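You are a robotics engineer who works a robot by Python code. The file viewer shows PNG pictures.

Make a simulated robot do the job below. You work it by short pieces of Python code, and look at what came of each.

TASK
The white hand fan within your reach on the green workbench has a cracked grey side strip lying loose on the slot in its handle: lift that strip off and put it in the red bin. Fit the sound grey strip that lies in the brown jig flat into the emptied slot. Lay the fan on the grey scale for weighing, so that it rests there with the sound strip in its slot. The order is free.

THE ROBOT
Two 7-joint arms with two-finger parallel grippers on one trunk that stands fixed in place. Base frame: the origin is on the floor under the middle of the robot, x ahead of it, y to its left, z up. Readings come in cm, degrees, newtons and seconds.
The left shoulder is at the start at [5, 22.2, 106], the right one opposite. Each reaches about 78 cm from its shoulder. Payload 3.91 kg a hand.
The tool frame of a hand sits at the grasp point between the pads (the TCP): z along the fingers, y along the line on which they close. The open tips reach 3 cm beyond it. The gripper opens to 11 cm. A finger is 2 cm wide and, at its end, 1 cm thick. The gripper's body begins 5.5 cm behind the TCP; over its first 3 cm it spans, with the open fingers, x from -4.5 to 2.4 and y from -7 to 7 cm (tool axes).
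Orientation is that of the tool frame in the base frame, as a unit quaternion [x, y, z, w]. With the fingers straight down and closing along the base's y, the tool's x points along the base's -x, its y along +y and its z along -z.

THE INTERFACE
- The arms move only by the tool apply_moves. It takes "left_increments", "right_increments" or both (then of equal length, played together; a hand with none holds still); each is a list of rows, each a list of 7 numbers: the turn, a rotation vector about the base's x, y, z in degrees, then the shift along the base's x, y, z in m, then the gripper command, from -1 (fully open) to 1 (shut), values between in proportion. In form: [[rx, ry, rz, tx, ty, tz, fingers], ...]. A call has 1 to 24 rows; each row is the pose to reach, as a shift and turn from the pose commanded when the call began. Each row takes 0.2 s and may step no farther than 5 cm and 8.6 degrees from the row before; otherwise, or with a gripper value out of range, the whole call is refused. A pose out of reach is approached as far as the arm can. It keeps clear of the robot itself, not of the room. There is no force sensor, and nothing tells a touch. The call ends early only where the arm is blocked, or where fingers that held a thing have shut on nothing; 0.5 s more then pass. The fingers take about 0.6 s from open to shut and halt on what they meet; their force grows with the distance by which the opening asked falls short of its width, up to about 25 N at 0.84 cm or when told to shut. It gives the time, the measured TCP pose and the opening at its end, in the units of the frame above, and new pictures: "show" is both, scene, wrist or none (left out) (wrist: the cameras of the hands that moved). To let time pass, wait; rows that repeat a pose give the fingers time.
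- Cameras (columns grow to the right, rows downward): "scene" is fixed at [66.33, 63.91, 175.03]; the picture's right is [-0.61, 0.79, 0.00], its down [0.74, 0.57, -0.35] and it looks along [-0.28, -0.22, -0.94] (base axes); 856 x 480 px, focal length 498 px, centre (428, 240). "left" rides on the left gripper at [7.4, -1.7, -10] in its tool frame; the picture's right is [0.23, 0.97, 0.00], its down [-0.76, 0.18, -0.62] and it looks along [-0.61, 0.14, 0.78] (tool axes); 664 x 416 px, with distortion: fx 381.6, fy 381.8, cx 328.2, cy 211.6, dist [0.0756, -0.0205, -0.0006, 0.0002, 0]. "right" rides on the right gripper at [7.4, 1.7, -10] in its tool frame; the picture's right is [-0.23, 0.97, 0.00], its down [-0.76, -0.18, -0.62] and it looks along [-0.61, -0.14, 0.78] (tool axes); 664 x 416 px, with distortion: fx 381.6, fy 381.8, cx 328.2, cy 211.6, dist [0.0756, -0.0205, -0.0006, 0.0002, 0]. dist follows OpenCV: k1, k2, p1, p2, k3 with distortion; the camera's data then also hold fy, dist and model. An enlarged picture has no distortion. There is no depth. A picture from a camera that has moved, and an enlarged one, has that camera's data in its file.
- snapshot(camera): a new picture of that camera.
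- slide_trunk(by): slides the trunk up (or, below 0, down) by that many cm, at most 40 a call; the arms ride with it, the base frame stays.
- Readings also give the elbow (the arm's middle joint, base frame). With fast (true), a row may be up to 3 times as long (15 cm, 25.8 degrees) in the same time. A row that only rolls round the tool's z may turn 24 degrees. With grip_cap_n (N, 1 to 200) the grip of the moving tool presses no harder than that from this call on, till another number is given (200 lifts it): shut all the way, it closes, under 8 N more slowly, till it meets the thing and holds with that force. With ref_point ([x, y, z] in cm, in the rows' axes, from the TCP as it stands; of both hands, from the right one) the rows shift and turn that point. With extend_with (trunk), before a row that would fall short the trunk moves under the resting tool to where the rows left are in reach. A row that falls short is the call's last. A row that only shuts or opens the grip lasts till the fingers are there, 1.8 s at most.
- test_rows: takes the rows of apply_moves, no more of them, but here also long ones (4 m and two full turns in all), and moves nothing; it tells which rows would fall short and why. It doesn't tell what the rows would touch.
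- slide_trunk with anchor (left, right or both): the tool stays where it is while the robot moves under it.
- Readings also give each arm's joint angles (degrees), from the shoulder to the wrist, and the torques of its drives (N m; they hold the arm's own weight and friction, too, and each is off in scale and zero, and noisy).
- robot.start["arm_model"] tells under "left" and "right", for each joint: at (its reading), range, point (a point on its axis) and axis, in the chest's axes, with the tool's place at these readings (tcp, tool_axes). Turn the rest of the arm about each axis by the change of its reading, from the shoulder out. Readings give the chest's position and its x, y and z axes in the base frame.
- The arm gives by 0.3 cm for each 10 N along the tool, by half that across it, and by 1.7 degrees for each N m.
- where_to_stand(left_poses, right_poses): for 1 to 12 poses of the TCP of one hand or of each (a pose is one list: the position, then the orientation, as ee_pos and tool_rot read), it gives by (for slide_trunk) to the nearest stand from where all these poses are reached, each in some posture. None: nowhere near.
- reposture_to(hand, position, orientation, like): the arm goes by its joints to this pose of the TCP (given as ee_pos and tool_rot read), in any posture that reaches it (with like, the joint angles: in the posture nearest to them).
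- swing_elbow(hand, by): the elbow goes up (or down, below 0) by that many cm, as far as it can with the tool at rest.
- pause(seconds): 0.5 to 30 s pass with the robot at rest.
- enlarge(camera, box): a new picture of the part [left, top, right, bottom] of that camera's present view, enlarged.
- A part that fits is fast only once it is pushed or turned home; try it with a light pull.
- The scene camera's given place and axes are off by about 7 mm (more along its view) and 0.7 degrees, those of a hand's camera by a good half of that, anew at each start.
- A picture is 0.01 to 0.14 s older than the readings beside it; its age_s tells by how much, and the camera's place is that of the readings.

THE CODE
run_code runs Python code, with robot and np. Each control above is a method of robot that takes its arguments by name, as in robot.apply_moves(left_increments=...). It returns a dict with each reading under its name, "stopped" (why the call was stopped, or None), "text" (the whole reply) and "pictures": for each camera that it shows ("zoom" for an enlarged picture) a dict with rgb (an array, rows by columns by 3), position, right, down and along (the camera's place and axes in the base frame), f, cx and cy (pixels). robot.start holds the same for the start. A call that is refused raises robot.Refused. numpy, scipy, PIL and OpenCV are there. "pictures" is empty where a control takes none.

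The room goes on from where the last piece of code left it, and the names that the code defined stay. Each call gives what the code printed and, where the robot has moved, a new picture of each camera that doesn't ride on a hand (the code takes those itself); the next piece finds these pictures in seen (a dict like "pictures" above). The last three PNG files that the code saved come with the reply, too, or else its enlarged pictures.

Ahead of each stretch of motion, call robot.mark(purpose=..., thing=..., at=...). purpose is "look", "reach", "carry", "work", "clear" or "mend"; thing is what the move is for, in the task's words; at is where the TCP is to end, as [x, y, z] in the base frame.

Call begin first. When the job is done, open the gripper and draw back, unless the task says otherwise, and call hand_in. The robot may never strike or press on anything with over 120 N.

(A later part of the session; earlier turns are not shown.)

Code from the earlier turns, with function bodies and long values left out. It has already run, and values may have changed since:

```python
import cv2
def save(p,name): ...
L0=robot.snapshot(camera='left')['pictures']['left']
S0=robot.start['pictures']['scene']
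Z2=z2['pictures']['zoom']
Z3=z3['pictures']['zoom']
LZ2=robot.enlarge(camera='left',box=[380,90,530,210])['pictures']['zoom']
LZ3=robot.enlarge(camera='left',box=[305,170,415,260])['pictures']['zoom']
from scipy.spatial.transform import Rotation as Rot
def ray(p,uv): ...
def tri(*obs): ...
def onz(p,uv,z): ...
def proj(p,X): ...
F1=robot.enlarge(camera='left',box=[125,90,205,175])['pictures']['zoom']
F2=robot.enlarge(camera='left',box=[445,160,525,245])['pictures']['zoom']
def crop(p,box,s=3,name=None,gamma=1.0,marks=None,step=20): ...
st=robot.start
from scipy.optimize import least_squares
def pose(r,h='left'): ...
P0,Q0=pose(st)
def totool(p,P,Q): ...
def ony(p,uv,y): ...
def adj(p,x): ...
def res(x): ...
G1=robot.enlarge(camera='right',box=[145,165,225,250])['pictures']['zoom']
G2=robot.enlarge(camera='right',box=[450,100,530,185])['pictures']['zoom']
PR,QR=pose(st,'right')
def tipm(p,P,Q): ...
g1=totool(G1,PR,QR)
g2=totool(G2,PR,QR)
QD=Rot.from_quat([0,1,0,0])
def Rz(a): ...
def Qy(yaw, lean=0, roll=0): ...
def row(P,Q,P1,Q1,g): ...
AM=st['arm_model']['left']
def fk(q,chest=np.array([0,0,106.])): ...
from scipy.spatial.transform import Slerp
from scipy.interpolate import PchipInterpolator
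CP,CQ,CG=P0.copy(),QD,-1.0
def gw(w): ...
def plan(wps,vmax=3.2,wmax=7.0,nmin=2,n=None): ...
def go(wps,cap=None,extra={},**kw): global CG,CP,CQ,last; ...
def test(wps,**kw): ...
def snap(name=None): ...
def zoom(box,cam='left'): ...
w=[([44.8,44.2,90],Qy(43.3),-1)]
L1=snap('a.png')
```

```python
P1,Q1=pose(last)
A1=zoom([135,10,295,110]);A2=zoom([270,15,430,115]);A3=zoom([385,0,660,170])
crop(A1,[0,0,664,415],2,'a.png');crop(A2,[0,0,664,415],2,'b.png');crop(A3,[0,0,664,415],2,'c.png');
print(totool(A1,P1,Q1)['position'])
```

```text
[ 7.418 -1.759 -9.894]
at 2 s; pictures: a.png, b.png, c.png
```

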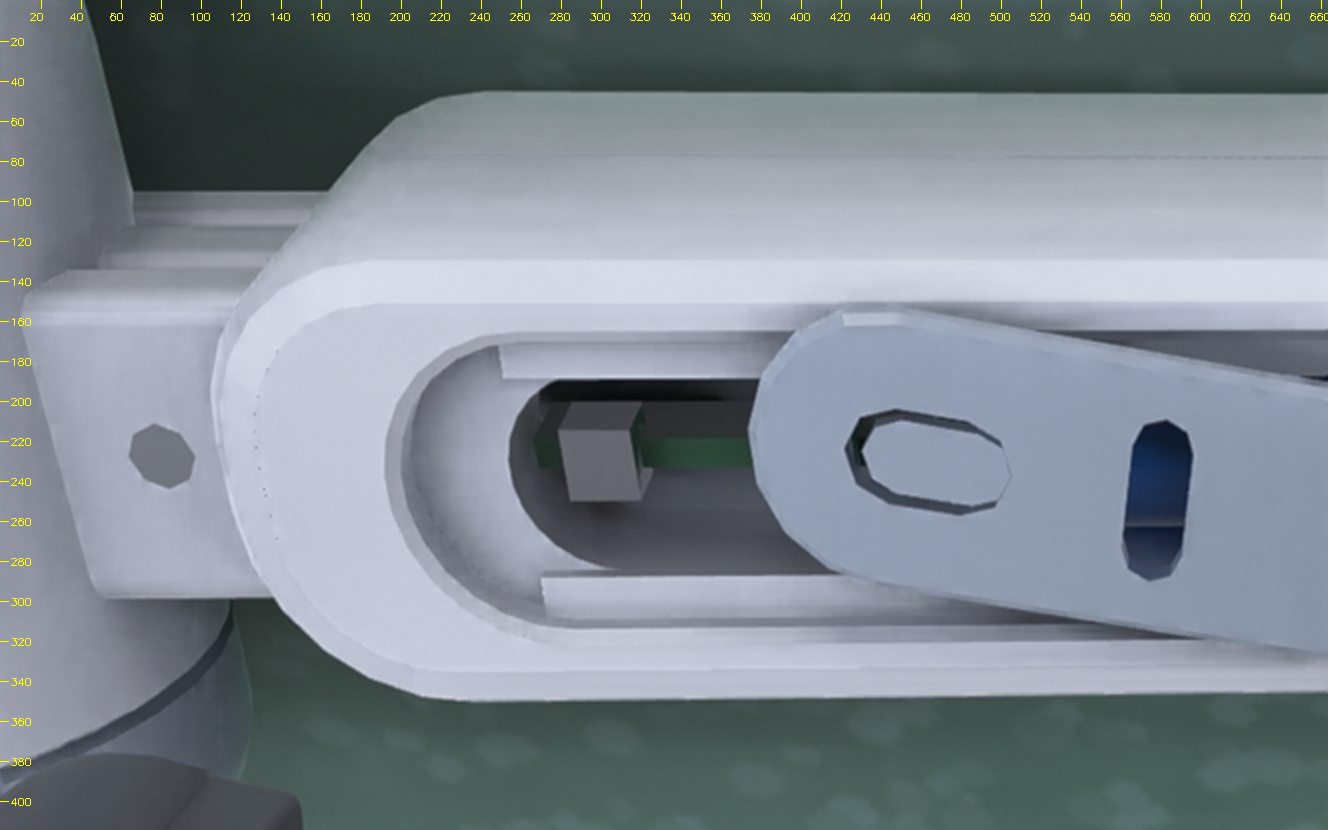

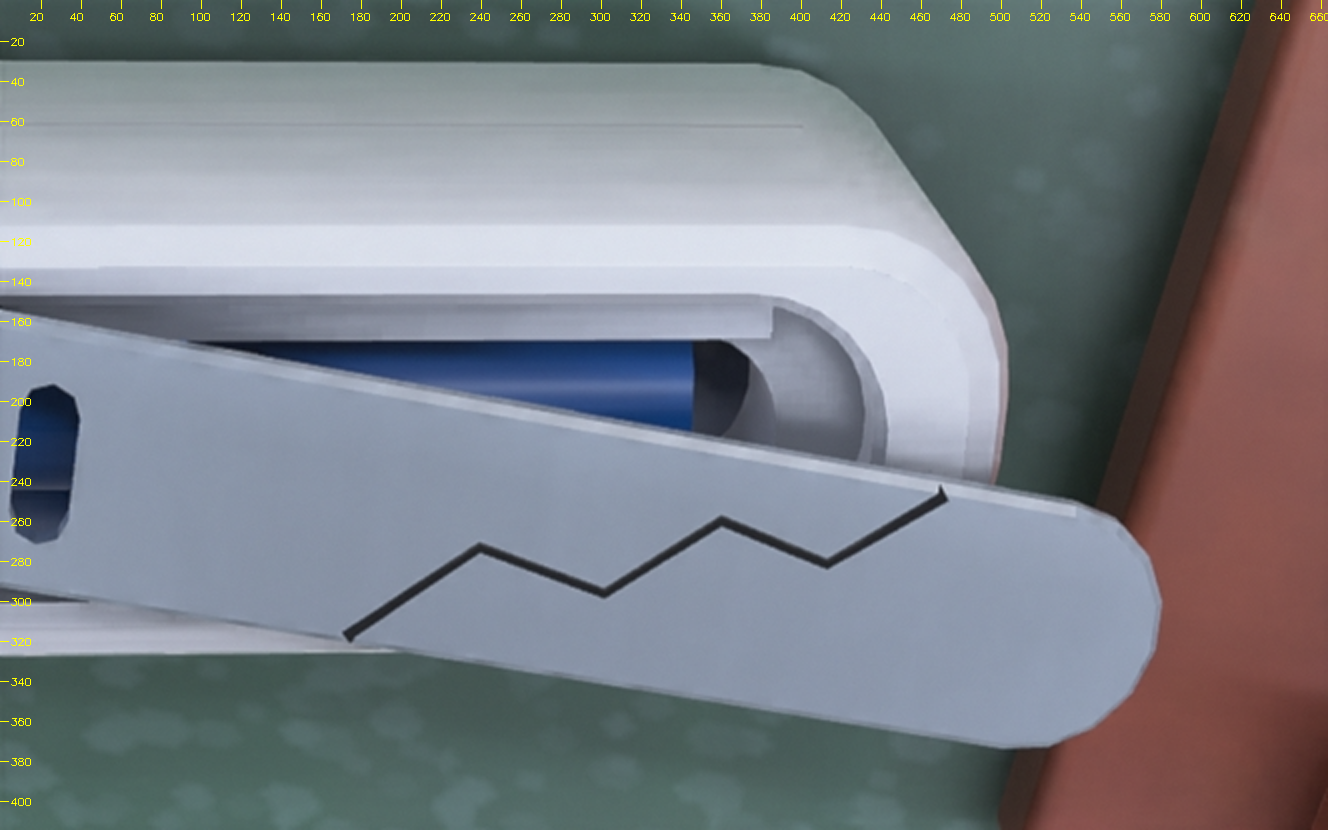

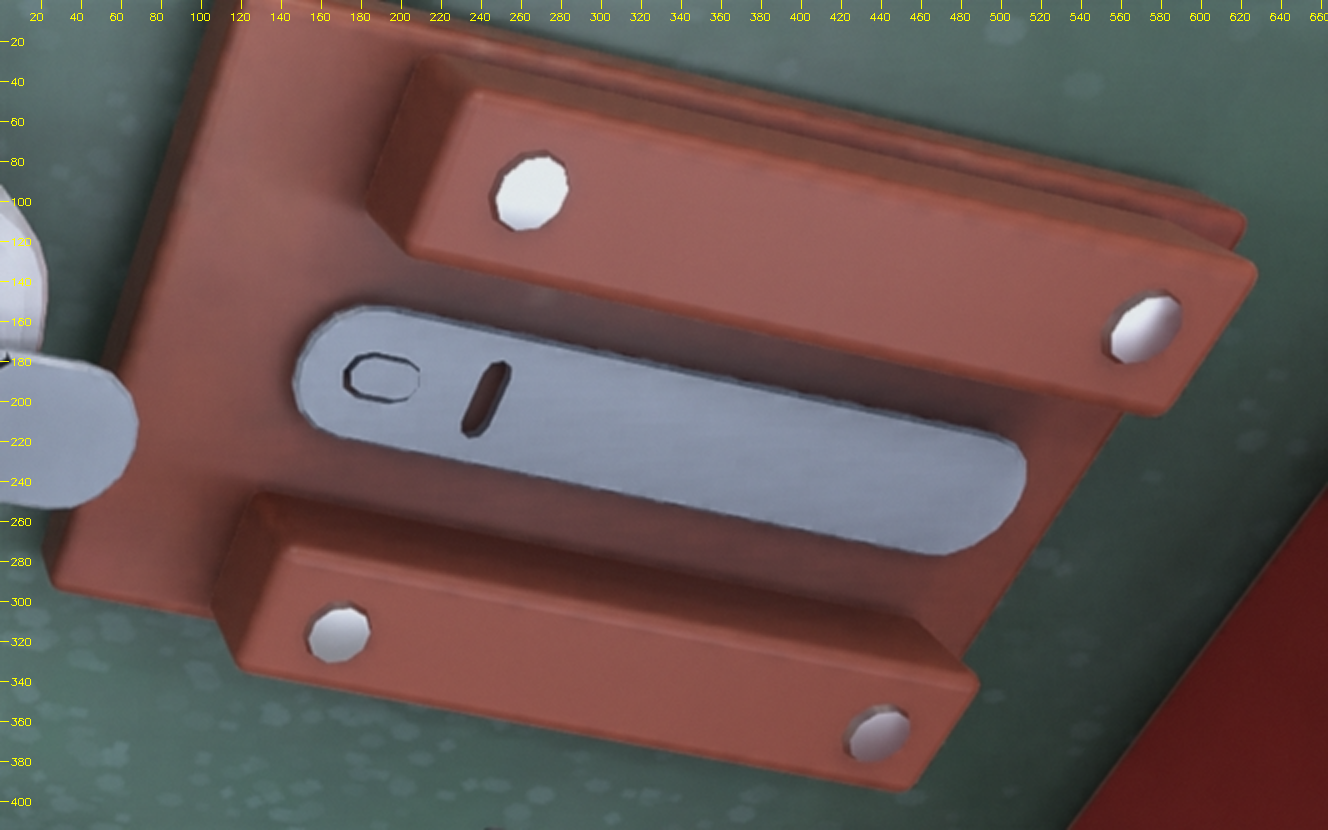

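```python
crop(LZ3,[100,110,570,410],3,'a.png');crop(LZ2,[190,110,560,400],3,'b.png');crop(Z2,[110,130,700,340],2,'c.png');
```

```text
at 2 s; pictures: a.png, b.png, c.png
```

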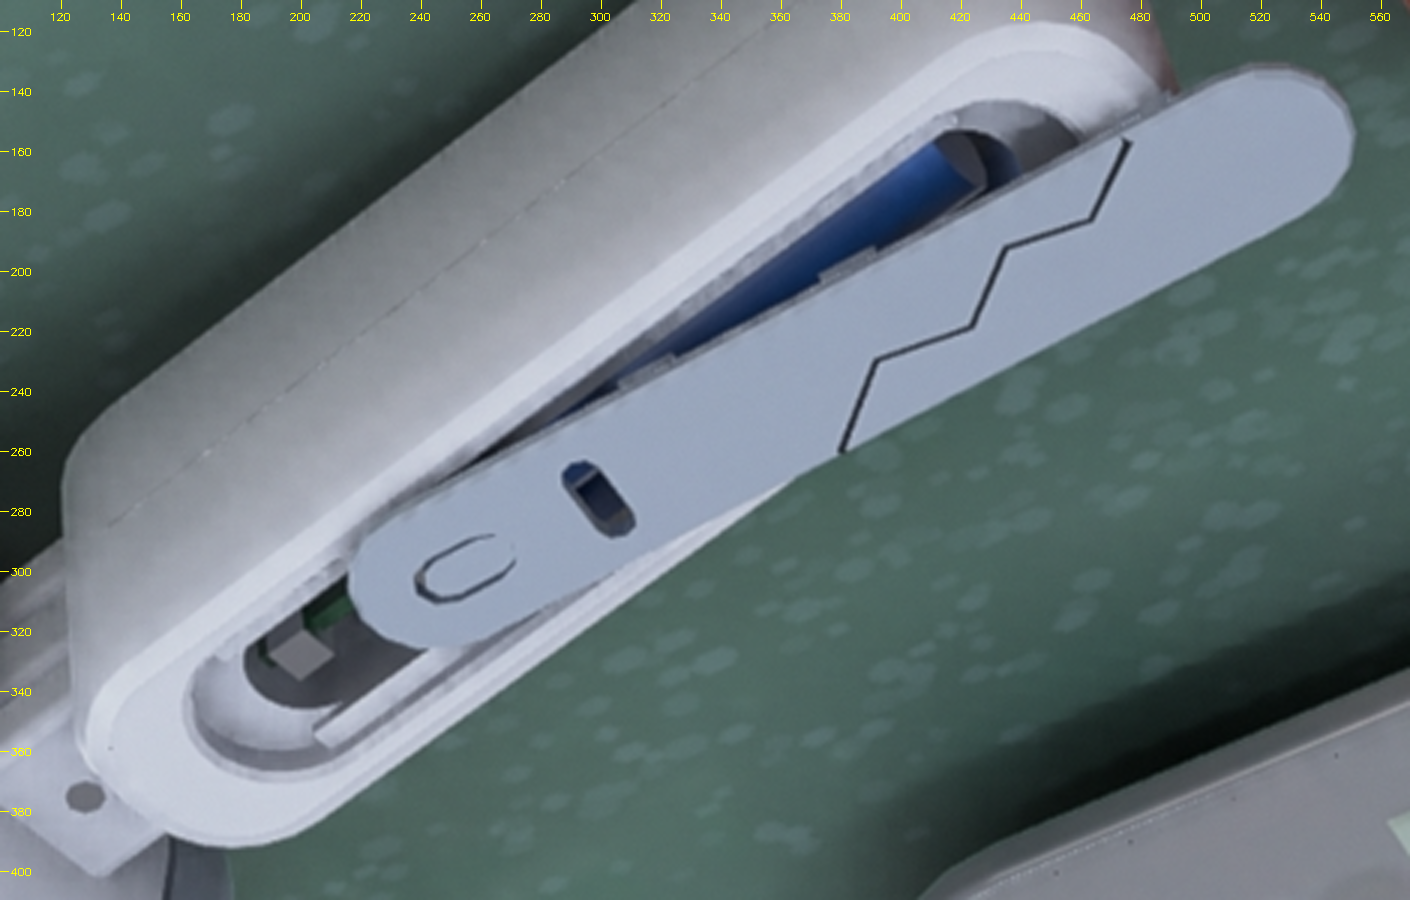

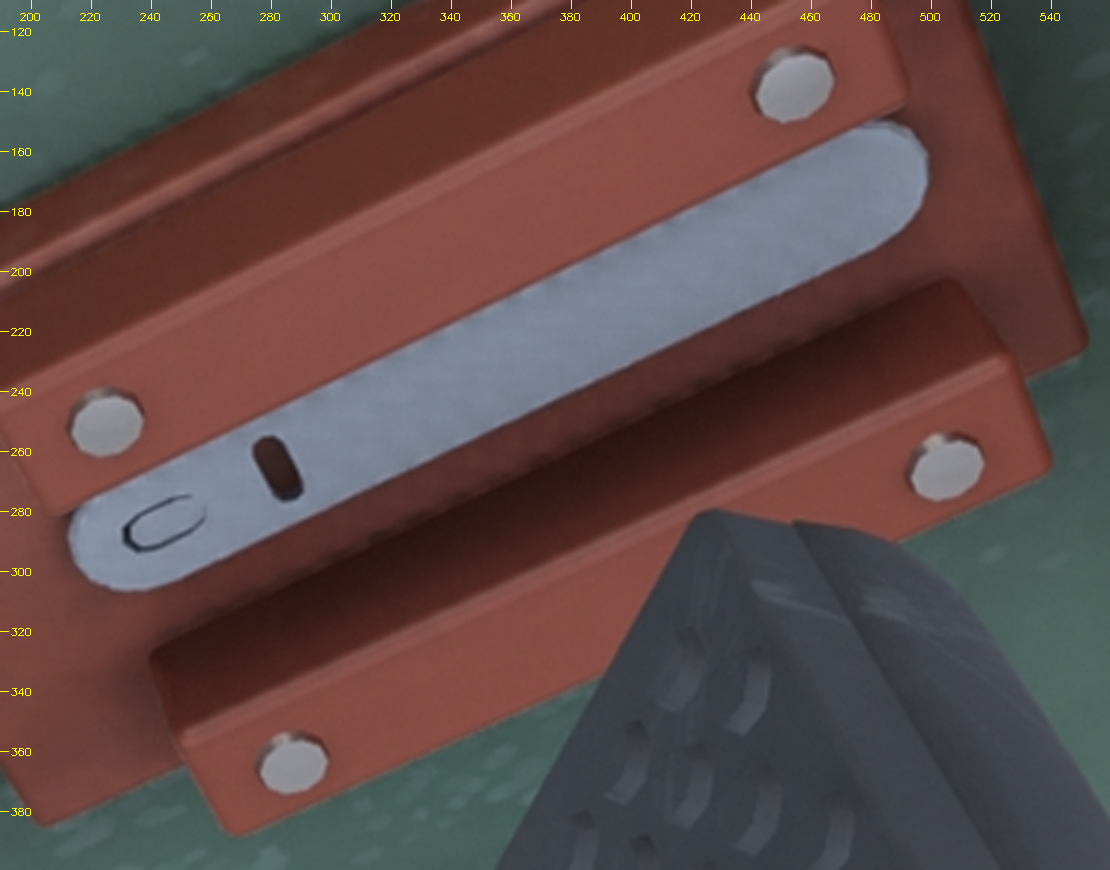

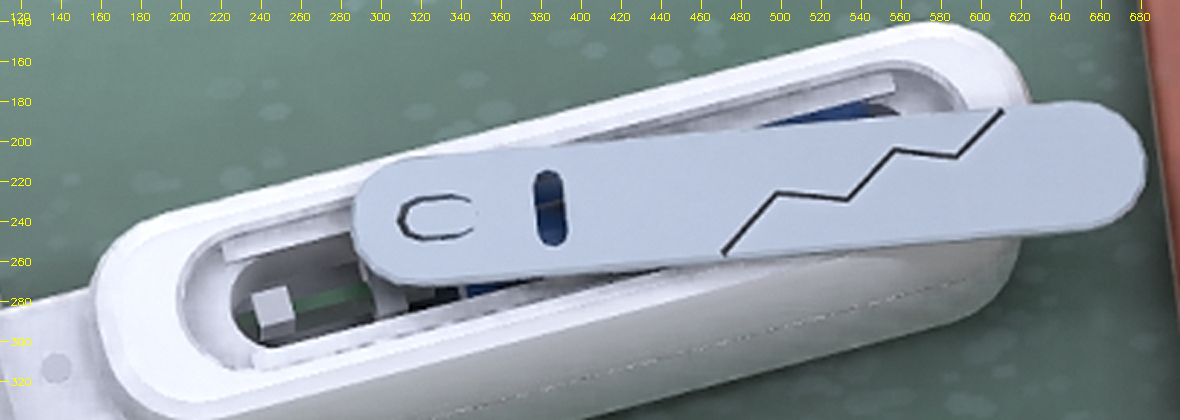

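```python
def cp(box0,s): return lambda X,Y:((X+.5)/s-.5+box0[0],(Y+.5)/s-.5+box0[1])
h=cp((0,0),2);a3=cp((100,110),3);b3=cp((190,110),3);c2=cp((110,130),2)
al=np.radians(13.07);el=np.radians(38.62)
MP=np.array([7.403,-1.719,-10.0])
_r=np.array([np.sin(al),np.cos(al),0]);_a=np.array([-np.sin(el)*np.cos(al),np.sin(el)*np.sin(al),np.cos(el)]);MR=Rot.from_matrix(np.c_[_r,np.cross(_a,_r),_a])
def camR(p): return Rot.from_matrix(np.c_[p['right'],p['down'],p['along']])
def viewpose(p,P,Q):
    Qc=camR(p)*MR.inv();Pc=p['position']-Qc.apply(MP)
    print('cam-derived minus reading',Pc-P,np.degrees((Qc*Q.inv()).as_rotvec()))
    return (Pc+P)/2,Rot.concatenate([Qc,Q]).mean(weights=[.7,.3])
views={0:viewpose(L0,P0,Q0),1:viewpose(L1,P1,Q1)}
OBS={
'screwA':[('s',Z3,(284,127)),(0,LZ2,b3(107,425)),(1,A3,h(532,193))],
'screwB':[('s',Z3,(578,95)),(0,LZ2,b3(795,87)),(1,A3,h(1146,329))],
'screwC':[('s',Z3,(313,330)),(0,LZ2,b3(294,766)),(1,A3,h(340,634))],
'screwD':[('s',Z3,(612.5,296.5)),(0,LZ2,b3(947,470)),(1,A3,h(879,735))],
'shole':[('s',Z3,(345.5,243)),(0,LZ2,b3(278,468)),(1,A3,h(486,399))],
'chole':[('s',Z2,c2(550,208)),(0,LZ3,a3(599,499)),(1,A1,h(1157,500))],
'c0':[('s',Z2,c2(724,253)),(0,LZ3,a3(842,452)),(1,A2,h(348,636))],
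'c1':[('s',Z2,c2(777,193)),(0,LZ3,a3(877,361)),(1,A2,h(480,547))],
'c2':[('s',Z2,c2(848,199)),(0,LZ3,a3(972,326)),(1,A2,h(604,594))],
'c3':[('s',Z2,c2(894,150)),(0,LZ3,a3(1006,249)),(1,A2,h(722,521))],
'c4':[('s',Z2,c2(957,156)),(0,LZ3,a3(1091,219)),(1,A2,h(827,564))],
'c5':[('s',Z2,c2(1001,112)),(0,LZ3,a3(1127,145)),(1,A2,h(943,496))],
'hinge':[('s',Z2,c2(56,368)),(0,LZ3,a3(85,797)),(1,A1,h(162,456))],
'switch':[('s',Z2,c2(272,307)),(0,LZ3,a3(302,659)),(1,A1,h(600,465))],
'ledge1':[('s',Z2,c2(251,351)),(0,LZ3,a3(312,731)),(1,A1,h(541,577))],
}
FOBS=[(F1,(364.5,79),-5.5,1),(F1,(370,323),-5.5,-1),(F2,(314,51),5.5,1),(F2,(205,243),5.5,-1)]
def rv(x): return Rot.from_rotvec(np.radians(x))
def mk(p,pos,R):
    q=dict(p);M=R.as_matrix();q['position']=pos;q['right'],q['down'],q['along']=M[:,0],M[:,1],M[:,2];return q
def ba(verbose=True):
    global HE,SC,TIP,VP,PT,cov
    names=list(OBS);vs=list(views)
    X0=np.concatenate([tri(*[(p,uv) for _,p,uv in OBS[n]])[0] for n in names])
    nv=len(vs)
    def un(x): return x[:6],x[6:12],x[12:14],x[14:14+6*nv].reshape(-1,6),x[14+6*nv:].reshape(-1,3)
    def res(x):
        he,sc,tip,dv,X=un(x);r=[]
        mp,mr=MP+he[:3],rv(he[3:])*MR
        cams={'s':(S0['position']+sc[:3],rv(sc[3:])*camR(S0))}
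        for i,v in enumerate(vs):
            P,Q=views[v];P=P+dv[i,:3];Q=rv(dv[i,3:])*Q;cams[v]=(P+Q.apply(mp),Q*mr)
        for n,Xi in zip(names,X):
            for v,p,uv in OBS[n]: r+=list((proj(mk(p,*cams[v]),Xi)-uv)/0.8)
        for p,uv,y,s in FOBS: r+=list((proj(mk(p,mp,mr),[s*tip[1],y,tip[0]])-uv)/(p['f']/600))
        zs=X[:4,2];r+=list((zs-zs.mean())/.02)
        return np.r_[r,he[:3]/.35,he[3:]/.4,sc[:3]/.8,sc[3:]/.7,(tip[0]-2.8)/.25,(dv[:,:3]/.05).ravel(),(dv[:,3:]/.08).ravel()]
    s=least_squares(res,np.r_[np.zeros(12),2.7,.96,np.zeros(6*nv),X0])
    HE,SC,TIP,dv,X=un(s.x);cov=np.linalg.inv(s.jac.T@s.jac);sd=np.sqrt(np.diag(cov))
    VP={v:(views[v][0]+dv[i,:3],rv(dv[i,3:])*views[v][1]) for i,v in enumerate(vs)};PT=dict(zip(names,X))
    print('cost',s.cost,'n',len(s.fun)-len(s.x),'max',np.abs(s.fun).max());print('HE',HE,sd[:6]);print('SC',SC);print('TIP',TIP,sd[12:14]);print(dv)
    if verbose:
        for i,n in enumerate(names):
            k=14+6*nv+3*i+2
            print(n,PT[n],'TCP z for tip there',round(PT[n][2]+TIP[0],2),'+-',round(np.sqrt(cov[k,k]+cov[12,12]+2*cov[k,12]),3))
def cal(p,v):
    if isinstance(v,str) and v=='s': return mk(p,S0['position']+SC[:3],rv(SC[3:])*camR(S0))
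    if isinstance(v,str) and v=='t': return mk(p,MP+HE[:3],rv(HE[3:])*MR)
    P,Q=VP[v] if not isinstance(v,tuple) else v
    return mk(p,P+Q.apply(MP+HE[:3]),Q*rv(HE[3:])*MR)
ba()
```

```text
cam-derived minus reading [ 0.073 -0.018  0.099] [-0.046 -0.118  0.006]
cam-derived minus reading [ 0.028 -0.047 -0.106] [-0.087 -0.13   0.098]
cost 8.923461393099787 n 56 max 1.5765074388544655
HE [-0.194  0.003  0.552 -0.091 -0.103  0.119] [0.036 0.043 0.199 0.14  0.141 0.117]
SC [ 0.683 -0.056  0.684 -0.206  0.325  0.638]
TIP [2.586 0.961] [0.198 0.013]
[[ 0.007  0.012 -0.003  0.012 -0.001  0.019]
 [-0.01  -0.012  0.001 -0.005 -0.009 -0.017]]
screwA [37.235 47.012 79.341] TCP z for tip there 81.93 +- 0.096
screwB [32.292 51.954 79.34 ] TCP z for tip there 81.93 +- 0.097
screwC [40.764 50.545 79.343] TCP z for tip there 81.93 +- 0.097
screwD [35.822 55.485 79.34 ] TCP z for tip there 81.93 +- 0.098
shole [38.157 49.632 77.77 ] TCP z for tip there 80.36 +- 0.104
chole [46.586 41.921 80.859] TCP z for tip there 83.44 +- 0.097
c0 [45.745 43.782 80.73 ] TCP z for tip there 83.32 +- 0.096
c1 [44.793 43.794 80.662] TCP z for tip there 83.25 +- 0.096
c2 [44.337 44.468 80.594] TCP z for tip there 83.18 +- 0.095
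c3 [43.527 44.501 80.547] TCP z for tip there 83.13 +- 0.095
c4 [43.136 45.098 80.487] TCP z for tip there 83.07 +- 0.094
c5 [42.369 45.149 80.432] TCP z for tip there 83.02 +- 0.094
hinge [51.441 38.587 80.315] TCP z for tip there 82.9 +- 0.105
switch [49.347 40.053 80.326] TCP z for tip there 82.91 +- 0.103
ledge1 [49.964 40.294 80.619] TCP z for tip there 83.2 +- 0.102
at 2 s; pictures: none, as the robot has not moved
```

```python
def onplane(p,uv,O,n):
    o,d=ray(p,uv);return o+d*((O-o)@n)/(d@n)
pts=np.array([PT[k] for k in ['chole','c0','c1','c2','c3','c4','c5']])
c=np.linalg.lstsq(np.c_[pts[:,:2],np.ones(7)],pts[:,2],rcond=None)[0];print('plane',c,np.degrees(np.arctan(np.hypot(*c[:2]))),np.degrees(np.arctan2(c[1],c[0])))
def frame(ang,slope):
    # x toward handle end (downhill), z up normal
    return Rz(ang)*Rot.from_euler('y',slope,degrees=True)
FF=frame(124.5,4.9);nF=FF.apply([0,0,1]);O=pts.mean(0)
a1,a2,a3_=cal(A1,1),cal(A2,1),cal(A3,1)
def fitstad(X,F):
    O=X.mean(0);Y=F.inv().apply(X-O)[:,:2]
    def r(x):
        c,s=np.cos(x[2]),np.sin(x[2]);d=Y-x[:2];u=d@[c,s];v=d@[-s,c]
        return np.hypot(np.maximum(np.abs(u)-(x[3]-x[4])/2,0),v)-x[4]/2
    s=least_squares(r,[0,0,0.1,9.2,1.5]);C=O+F.apply([*s.x[:2],0]);G=F*Rz(np.degrees(s.x[2]));ax=G.apply([1,0,0])
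    print('centre',C,'ang',round(np.degrees(np.arctan2(ax[1],ax[0])),2),'slope',round(np.degrees(np.arcsin(-ax[2])),2),'L,W',s.x[3:],'rms',s.fun.std().round(3));return C,G
X=np.array([onplane(a1,h(*uv),O-.05*nF,nF) for uv in [(748,428),(760,372),(790,333),(838,310),(757,483),(785,535),(835,570),(895,586),(1100,620),(1300,653),(1000,322),(1200,355)]]+[onplane(a2,h(*uv),O-.05*nF,nF) for uv in [(300,360),(700,431),(1070,498),(1118,518),(1150,555),(1161,602),(1154,650),(1132,692),(1095,725),(1050,746),(1000,748),(700,698),(450,657)]])
CC,CF=fitstad(X,FF)
X=np.array([onz(a3_,h(*uv),77.72) for uv in [(292,383),(301,351),(325,322),(360,306),(400,307),(600,348),(800,389),(985,428),(1015,444),(1027,472),(1020,502),(998,532),(968,550),(930,554),(700,508),(500,468),(345,436),(305,415)]])
SCn,SF=fitstad(X,frame(135,0))
X=np.array([onplane(a1,h(*uv),O-.2*nF,nF) for uv in [(385,455),(392,405),(420,365),(462,341),(520,332),(700,331),(1100,330),(400,530),(430,580),(480,622),(560,645),(800,643),(1100,640)]]+[onplane(a2,h(*uv),O-.2*nF,nF) for uv in [(200,294),(500,294),(760,294),(810,305),(850,333),(878,375),(888,425),(886,458)]])
SLc,SLF=fitstad(X,FF)
print('rail foot', [onz(a3_,h(*uv),z) for uv in [(257,493),(910,617)] for z in (77.5,77.6)])
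```

```text
plane [ 0.071 -0.04  79.216] 4.660523444355666 -29.22759481808241
centre [44.96  43.526 80.636] ang 134.77 slope 4.82 L,W [9.201 1.608] rms 0.009
centre [36.513 51.262 77.72 ] ang 134.92 slope -0.0 L,W [9.243 1.547] rms 0.019
centre [46.339 42.093 80.653] ang 145.07 slope 4.59 L,W [9.368 1.799] rms 0.007
rail foot [array([40.844, 49.347, 77.5  ]), array([40.845, 49.296, 77.6  ]), array([34.611, 55.501, 77.5  ]), array([34.64 , 55.422, 77.6  ])]
at 2 s; pictures: none, as the robot has not moved
```

```python
FF=frame(145,4.7);nF=FF.apply([0,0,1])
Xc=np.array([onplane(a1,h(*uv),O-.05*nF,nF) for uv in [(748,428),(760,372),(790,333),(838,310),(757,483),(785,535),(835,570),(895,586),(1100,620),(1300,653),(1000,322),(1200,355)]]+[onplane(a2,h(*uv),O-.05*nF,nF) for uv in [(300,360),(700,431),(1070,498),(1118,518),(1150,555),(1161,602),(1154,650),(1132,692),(1095,725),(1050,746),(1000,748),(700,698),(450,657)]])
CC,CF=fitstad(Xc,FF)
lz3=cal(LZ3,0);z2c=cal(Z2,'s')
for d in (.1,.2,.3):
    print(d)
    X=np.array([onplane(a1,h(*uv),O-d*nF,nF) for uv in [(385,455),(392,405),(420,365),(462,341),(520,332),(700,331),(1100,330),(400,530),(430,580),(480,622),(560,645),(800,643),(1100,640)]]+[onplane(a2,h(*uv),O-d*nF,nF) for uv in [(200,294),(500,294),(760,294),(810,305),(850,333),(878,375),(888,425),(886,458)]])
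    fitstad(X,FF)
    X=np.array([onplane(z2c,c2(*uv),O-d*nF,nF) for uv in [(177,300),(181,270),(200,243),(228,227),(330,200),(700,105),(870,62),(905,60),(935,68),(957,86),(968,108),(186,330),(205,355),(235,369),(270,371),(500,314)]])
    fitstad(X,FF)
A4=zoom([215,40,300,95]);A5=zoom([432,55,512,105])
```

```text
centre [44.961 43.523 80.634] ang 134.86 slope 4.63 L,W [9.195 1.591] rms 0.008
0.1
centre [46.31  42.074 80.743] ang 145.02 slope 4.7 L,W [9.322 1.771] rms 0.006
centre [62.116 31.562 82.303] ang 146.19 slope 4.7 L,W [47.377  1.346] rms 0.222
0.2
centre [46.338 42.096 80.643] ang 145.02 slope 4.7 L,W [9.371 1.78 ] rms 0.006
centre [62.097 31.537 82.202] ang 146.19 slope 4.7 L,W [47.394  1.347] rms 0.222
0.3
centre [46.367 42.117 80.544] ang 145.02 slope 4.7 L,W [9.421 1.789] rms 0.006
centre [46.369 42.15  80.542] ang 144.93 slope 4.7 L,W [9.405 1.81 ] rms 0.01
at 2 s; pictures: 061_zoom.png, 062_zoom.png
```

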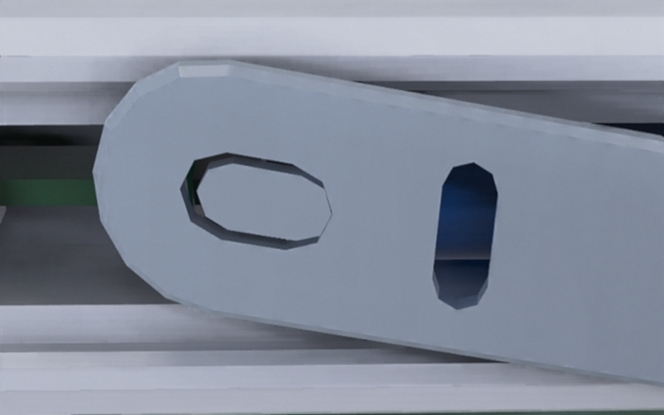

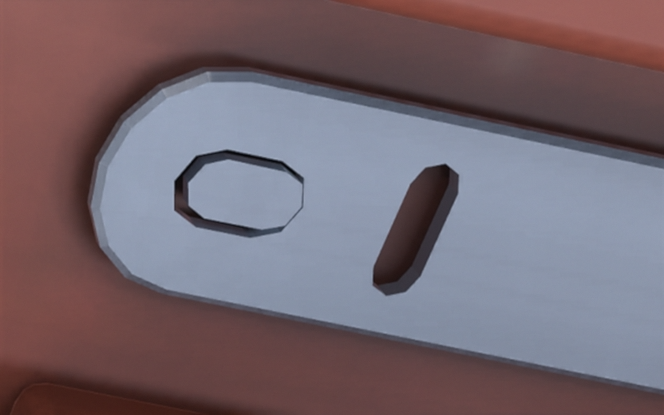

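```python
F2T=Rot.from_matrix(np.c_[[0,1,0],[1,0,0],[0,0,-1]])
def tcp(tip,Q): return np.array(tip)-Q.apply([0,0,TIP[0]])
Qg=frame(134.86,5.5)*F2T
tipg=CC-0.19*nF
print(VP[1][0]-CP)
bias=np.array([.15,.03,.08])
go([(tcp(tipg+[0,0,1.2],Qg)-bias,Qg,gw(10.3))],vmax=2.5)
P2,Q2=pose(last);W2=last['left_grip_width'];L2=snap('c.png');views[2]=viewpose(L2,P2,Q2)
B1=zoom([60,80,300,230]);B2=zoom([290,130,500,260])
crop(B1,[0,0,664,415],2,'a.png',.8);crop(B2,[0,0,664,415],2,'b.png',.8);
```

```text
[0.234 0.034 0.108]
rows 5 stopped None P [44.71 43.79 84.08] err [ 0.061  0.13  -0.058] roterr [ 0.181 -0.024 -0.249] w 10.4 
 q [-45.4, 120.9, 18.8, 88.4, -61.3, 57.5, -128.0] tau [9.75, 9.69, 4.1, -4.01, 0.11, -0.14, -0.15] chest [0.03, 0.1, 106.01]
cam-derived minus reading [-0.001  0.095  0.143] [0.017 0.004 0.063]
at 4 s; pictures: scene, c.png, a.png, b.png
```

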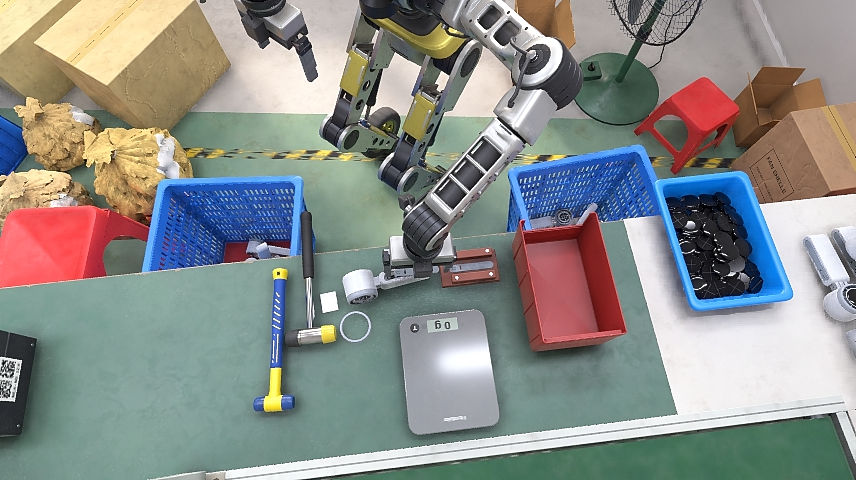

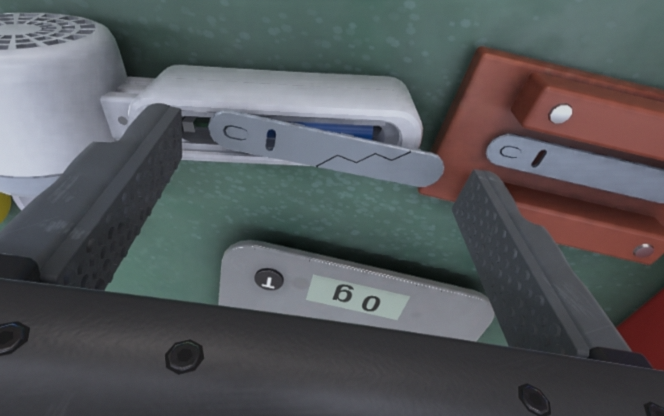

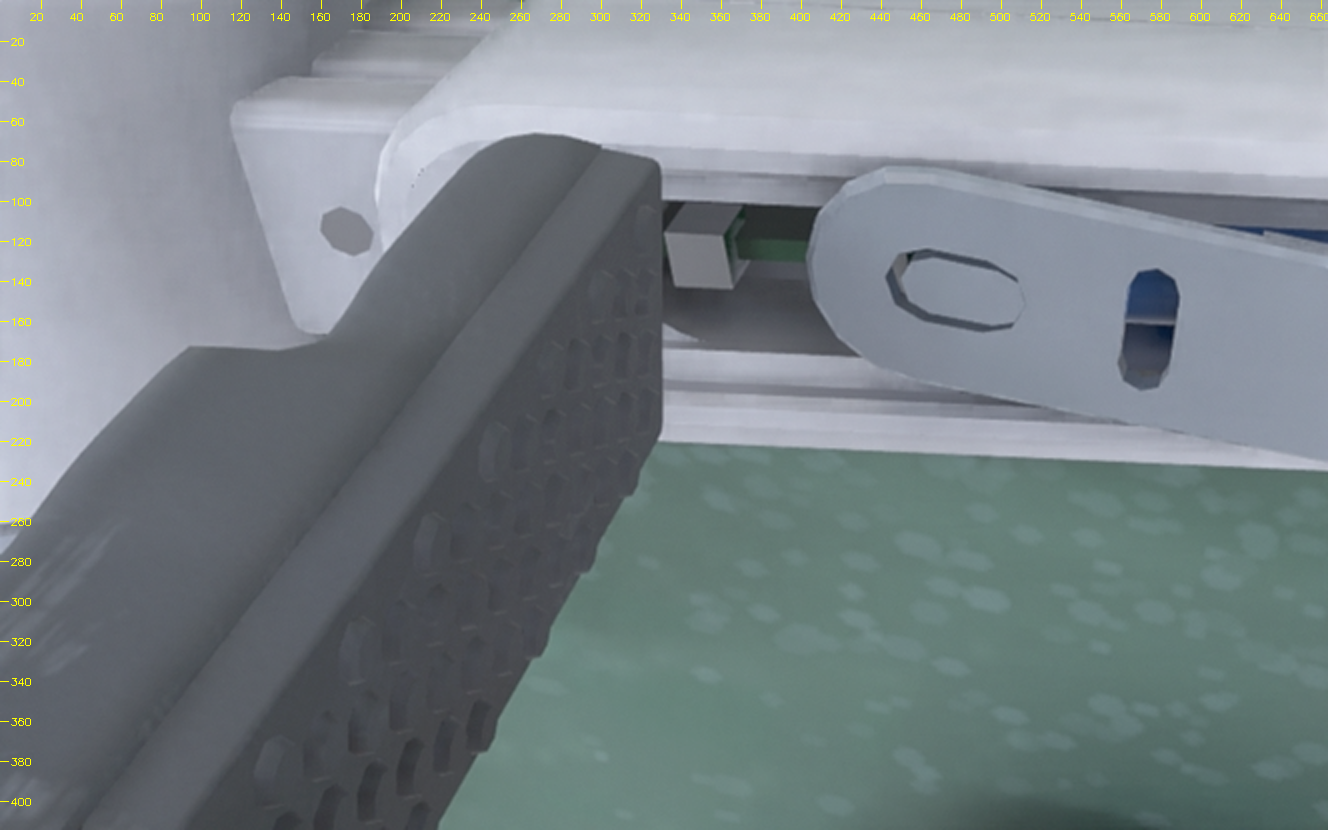

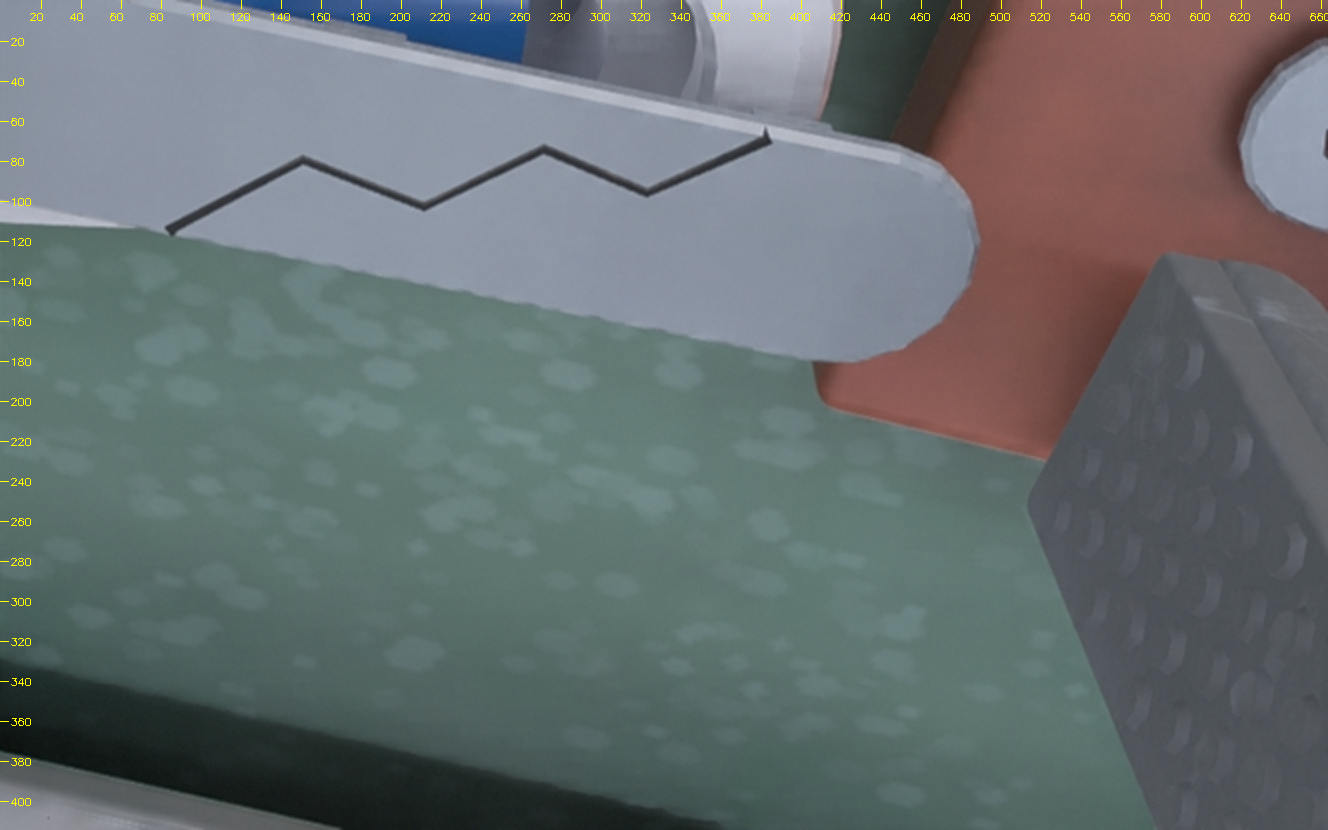

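```python
for k,p,uv in [('hinge',B1,(347,231)),('switch',B1,(699,261)),('chole',B1,(1149,329)),('c0',B2,(170,231)),('c1',B2,(303,159)),('c2',B2,(424,206)),('c3',B2,(544,149)),('c4',B2,(647,192)),('c5',B2,(768,140))]:
    OBS[k].append((2,p,h(*uv)))
B3=zoom([480,85,664,270])
ba()
b1,b2=cal(B1,'t'),cal(B2,'t')
for p,uv in [(b1,(661,161)),(b1,(662.5,436)),(b2,(1163,251)),(b2,(1025,503))]: print('finger',onz(p,h(*uv),TIP[0]))
pts=np.array([PT[k] for k in ['chole','c0','c1','c2','c3','c4','c5']]);O=pts.mean(0)
P,Q=VP[2];print('strip marks in the tool frame, z from tips');print(Q.inv().apply(pts-P)-[0,0,TIP[0]])
a1,a2,a3_=cal(A1,1),cal(A2,1),cal(A3,1)
Xc=np.array([onplane(a1,h(*uv),O-.05*nF,nF) for uv in [(748,428),(760,372),(790,333),(838,310),(757,483),(785,535),(835,570),(895,586),(1100,620),(1300,653),(1000,322),(1200,355)]]+[onplane(a2,h(*uv),O-.05*nF,nF) for uv in [(300,360),(700,431),(1070,498),(1118,518),(1150,555),(1161,602),(1154,650),(1132,692),(1095,725),(1050,746),(1000,748),(700,698),(450,657)]])
CC,CF=fitstad(Xc,FF)
for s_ in (-4.6,4.6): print(Q.inv().apply(CC+CF.apply([s_,0,0.05])-P)-[0,0,TIP[0]])
print('now',P-CP, np.degrees((Q*CQ.inv()).as_rotvec()))
print(np.linalg.norm(PT['screwA']-PT['screwB']),np.linalg.norm(PT['screwA']-PT['screwC']))
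```

```text
cost 10.6853012002858 n 74 max 1.7632043953468663
HE [-0.199 -0.022  0.617 -0.167 -0.09   0.071] [0.034 0.039 0.193 0.129 0.128 0.112]
SC [ 0.728 -0.076  0.615 -0.155  0.376  0.684]
TIP [2.648 0.96 ] [0.192 0.013]
[[ 0.006  0.018 -0.003  0.023  0.007  0.017]
 [-0.023  0.031  0.01   0.011 -0.006 -0.019]
 [ 0.014 -0.048 -0.009 -0.016 -0.012  0.008]]
screwA [37.213 47.054 79.304] TCP z for tip there 81.95 +- 0.074
screwB [32.266 51.993 79.307] TCP z for tip there 81.96 +- 0.075
screwC [40.738 50.59  79.306] TCP z for tip there 81.95 +- 0.074
screwD [35.793 55.527 79.307] TCP z for tip there 81.96 +- 0.076
shole [38.131 49.677 77.732] TCP z for tip there 80.38 +- 0.081
chole [46.567 41.971 80.804] TCP z for tip there 83.45 +- 0.074
c0 [45.725 43.83  80.683] TCP z for tip there 83.33 +- 0.073
c1 [44.773 43.842 80.608] TCP z for tip there 83.26 +- 0.072
c2 [44.318 44.515 80.543] TCP z for tip there 83.19 +- 0.072
c3 [43.508 44.548 80.496] TCP z for tip there 83.14 +- 0.072
c4 [43.117 45.145 80.438] TCP z for tip there 83.09 +- 0.071
c5 [42.346 45.196 80.39 ] TCP z for tip there 83.04 +- 0.071
hinge [51.423 38.642 80.253] TCP z for tip there 82.9 +- 0.081
switch [49.328 40.107 80.263] TCP z for tip there 82.91 +- 0.078
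ledge1 [49.945 40.347 80.559] TCP z for tip there 83.21 +- 0.079
finger [ 0.95  -5.209  2.648]
finger [-0.993 -5.211  2.648]
finger [0.951 5.209 2.648]
finger [-0.963  5.211  2.648]
strip marks in the tool frame, z from tips
[[-0.025 -2.264  0.92 ]
 [-0.732 -0.346  0.862]
 [-0.063  0.335  0.871]
 [-0.212  1.136  0.861]
 [ 0.341  1.731  0.851]
 [ 0.2    2.433  0.843]
 [ 0.712  3.013  0.835]]
centre [44.94  43.572 80.584] ang 134.87 slope 4.63 L,W [9.194 1.59 ] rms 0.008
[-0.009 -4.571  0.936]
[0.027 4.628 0.812]
now [0.074 0.13  0.005] [ 0.177 -0.033 -0.197]
6.9908488985973545 4.993046671358638
at 4 s; pictures: 068_zoom.png
```

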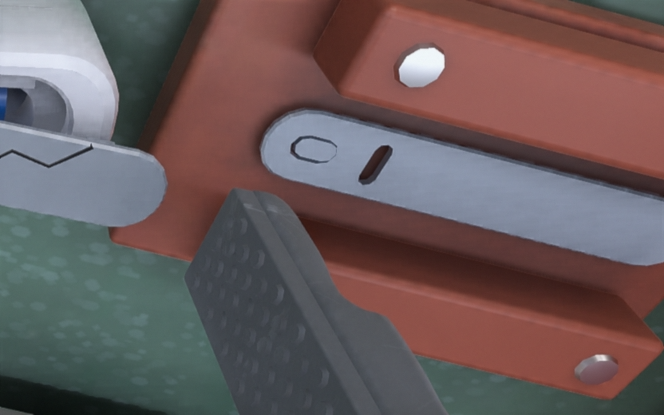

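```python
go([(CP+CQ.apply([0,0.02,1.10]),CQ,CG)],n=3)
P3,Q3=pose(last);L3=snap();views[3]=viewpose(L3,P3,Q3)
C1=zoom([60,80,300,230]);C2=zoom([290,130,500,260])
crop(C1,[0,0,664,415],2,'a.png',.8);crop(C2,[0,0,664,415],2,'b.png',.8);
def track(src,sv,dst,dv,X,n,half=22,search=40):
    # match the patch round X (on plane with normal n) from src into dst; returns the pixel in dst of the src pixel of X
    s,d=cal(src[0],sv),cal(dst,dv);uv=np.array(src[1]);X=onplane(s,uv,X,n)
    q=np.float32([uv+o for o in ([-30,-30],[30,-30],[30,30],[-30,30])]);c=proj(d,X)
    q2=np.float32([proj(d,onplane(s,x,X,n))-c+half for x in q]);H=cv2.getPerspectiveTransform(q,q2)
    g=lambda p:cv2.cvtColor(p['rgb'],cv2.COLOR_RGB2GRAY).astype(np.float32)
    T=cv2.warpPerspective(g(s),H,(2*half+1,2*half+1),borderMode=cv2.BORDER_REPLICATE)
    ci=np.round(c);R=half+search;Wd=cv2.getRectSubPix(g(d),(2*R+1,2*R+1),(float(ci[0]),float(ci[1])))
    m=cv2.matchTemplate(Wd,T,cv2.TM_CCOEFF_NORMED);j,i=np.unravel_index(m[1:-1,1:-1].argmax(),m[1:-1,1:-1].shape);j+=1;i+=1
    sub=lambda a,b,c:(a-c)/(2*(a-2*b+c))
    return ci+[i-search+sub(*m[j,i-1:i+2]),j-search+sub(*m[j-1:j+2,i])],m[j,i]
for k in ['hinge','chole','c0','c1','c2','c3','c4','c5']:
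    v,p,uv=OBS[k][-1];dst=C1 if p is B1 else C2
    u2,sc=track((p,uv),2,dst,views[3],PT[k],nF,half=36 if k=='chole' else 18);print(k,u2*2+.5,sc)
    if sc>.85: OBS[k].append((3,dst,tuple(u2)))
ba(False)
P,Q=VP[3];pts=np.array([PT[k] for k in ['chole','c0','c1','c2','c3','c4','c5']]);CC=CC+pts.mean(0)-O;O=pts.mean(0)
for s_ in (-4.6,4.6): print(Q.inv().apply(CC+CF.apply([s_,0,0.05])-P)-[0,0,TIP[0]])
```

```text
rows 3 stopped None P [44.69 43.56 83.22] err [-0.02  -0.039  0.179] roterr [ 0.119 -0.173 -0.246] w 10.4 
 q [-47.1, 121.3, 19.0, 88.5, -61.4, 55.9, -127.6] tau [10.31, 9.15, 3.72, -3.11, 0.11, -0.01, -0.08] chest [0.03, 0.09, 106.01]
cam-derived minus reading [ 0.22   0.085 -0.109] [-0.057  0.131 -0.009]
hinge [300.24  309.337] 0.52479476
chole [1146.734  424.937] 0.9699631
c0 [180.917 344.537] 0.9727322
c1 [320.928 271.479] 0.9646594
c2 [447.375 319.302] 0.9706932
c3 [573.07  261.561] 0.9651717
c4 [681.09  305.286] 0.9723029
c5 [808.324 252.473] 0.98828006
cost 11.351201307210772 n 88 max 1.7934310234790292
HE [-0.195 -0.029  0.628 -0.185 -0.109  0.056] [0.033 0.038 0.192 0.125 0.123 0.111]
SC [ 0.742 -0.077  0.629 -0.14   0.379  0.694]
TIP [2.655 0.96 ] [0.19  0.013]
[[ 0.007  0.021 -0.004  0.029  0.011  0.014]
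 [-0.016  0.044  0.015  0.013 -0.011 -0.021]
 [ 0.022 -0.032 -0.004 -0.012 -0.013  0.006]
 [-0.016 -0.032 -0.009 -0.008 -0.001  0.009]]
[-0.147 -4.456 -0.058]
[-0.104  4.743 -0.2  ]
at 5 s; pictures: scene, a.png, b.png
```

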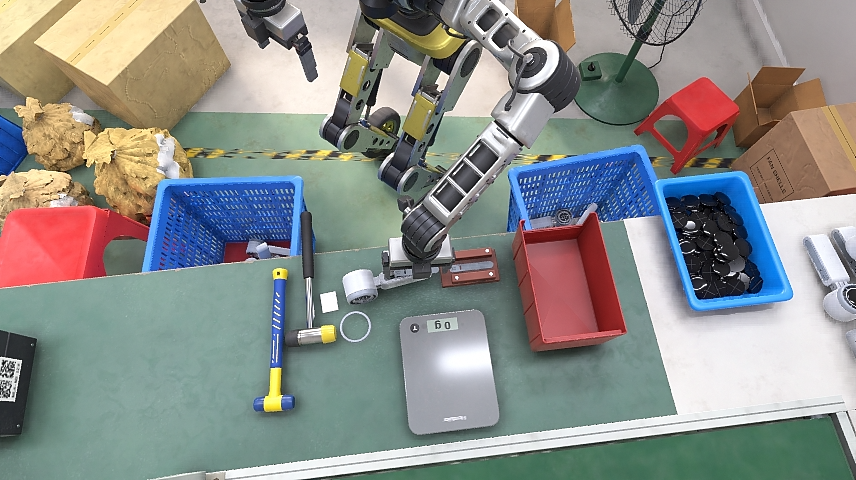

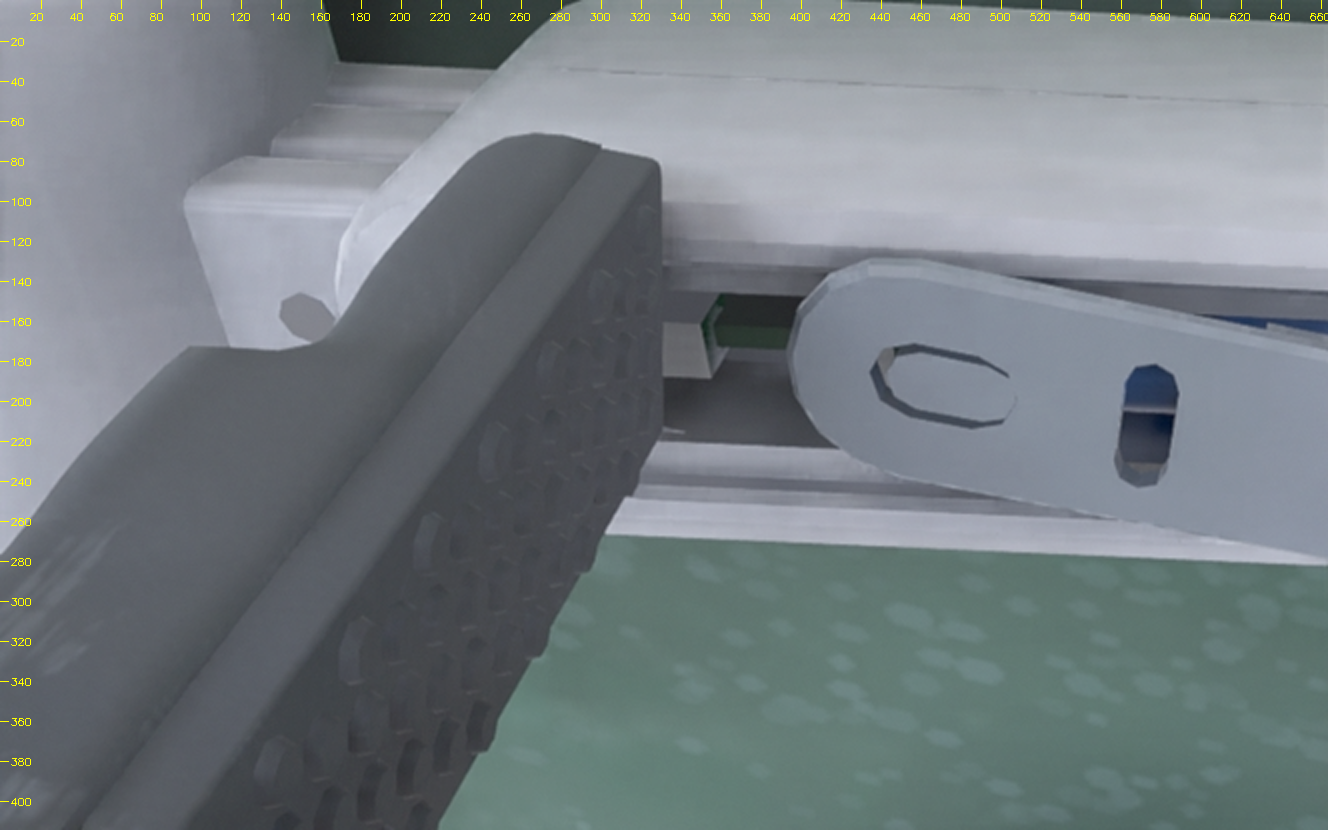

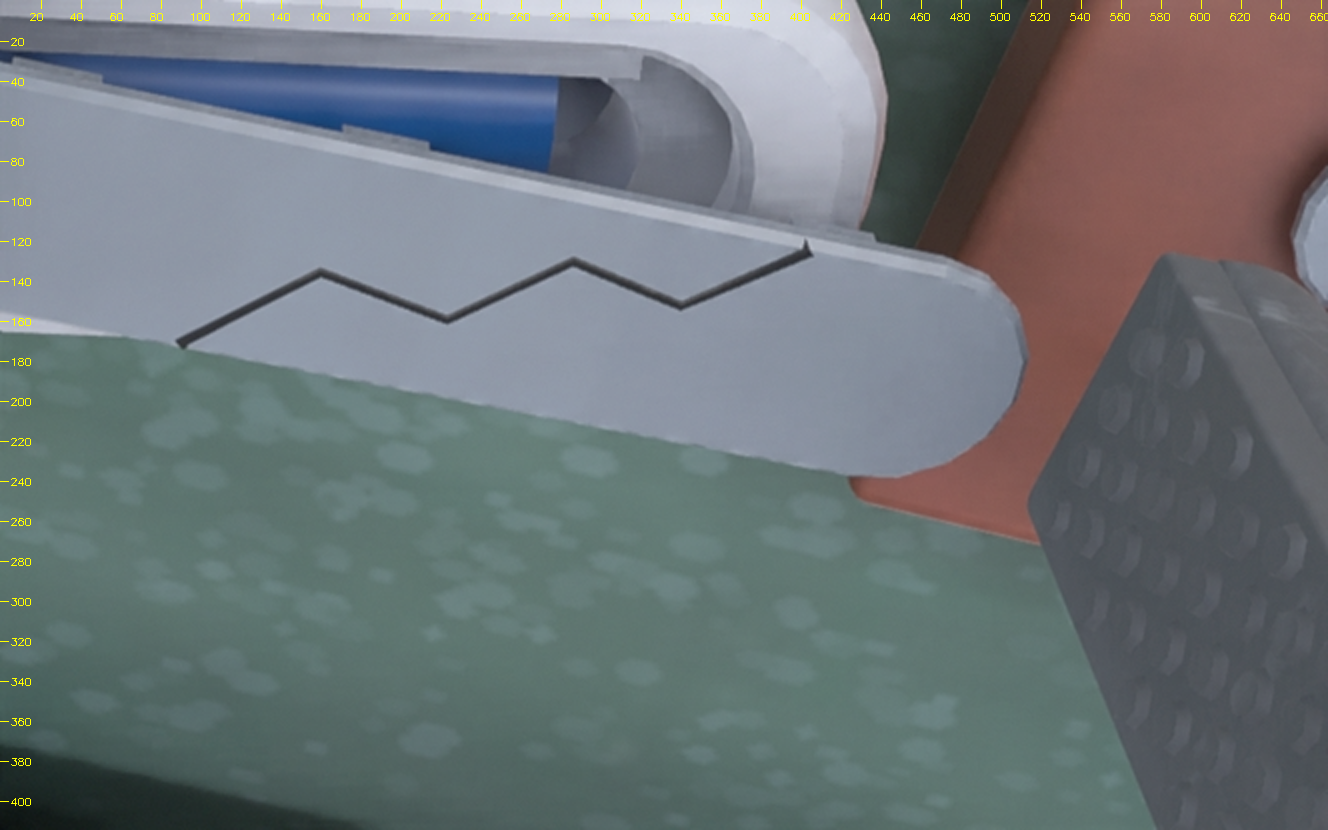

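```python
def raw(wps,cap=None,**kw):
    global CP,CQ,CG,last
    rows=[[float(x) for x in row(CP,CQ,*w)] for w in wps]
    if cap: kw['grip_cap_n']=cap
    r=robot.apply_moves(left_increments=rows,**kw)
    CP,CQ,CG=np.array(wps[-1][0],float),wps[-1][1],wps[-1][2];last=r
    P,Q=pose(r)
    print('rows',len(rows),'stopped',r['stopped'],'P',P,'err',P-CP,'roterr',np.degrees((Q*CQ.inv()).as_rotvec()),'w',r['left_grip_width'],'\n q',r['left_joint angles'],'tau',r['left_joint torques'])
    return r
Pn=CP+CQ.apply([-0.03,0.05,0.12])
raw([(Pn,CQ,CG),(Pn,CQ,1)],cap=7)
P4,Q4=pose(last);L4=snap();v4=viewpose(L4,P4,Q4)
D1=zoom([60,80,300,230]);D2=zoom([290,130,500,260])
crop(D1,[0,0,664,415],2,'a.png',.8);crop(D2,[0,0,664,415],2,'b.png',.8);
```

```text
rows 2 stopped None P [44.63 43.71 82.95] err [-0.074  0.063  0.033] roterr [ 0.108 -0.16   0.115] w 8.96 
 q [-47.2, 121.2, 18.9, 88.6, -61.5, 55.7, -127.2] tau [9.47, 8.33, 3.93, -3.67, 0.1, -0.1, -0.16]
cam-derived minus reading [-0.01  -0.085  0.04 ] [-0.046  0.013  0.113]
at 6 s; pictures: scene, a.png, b.png
```

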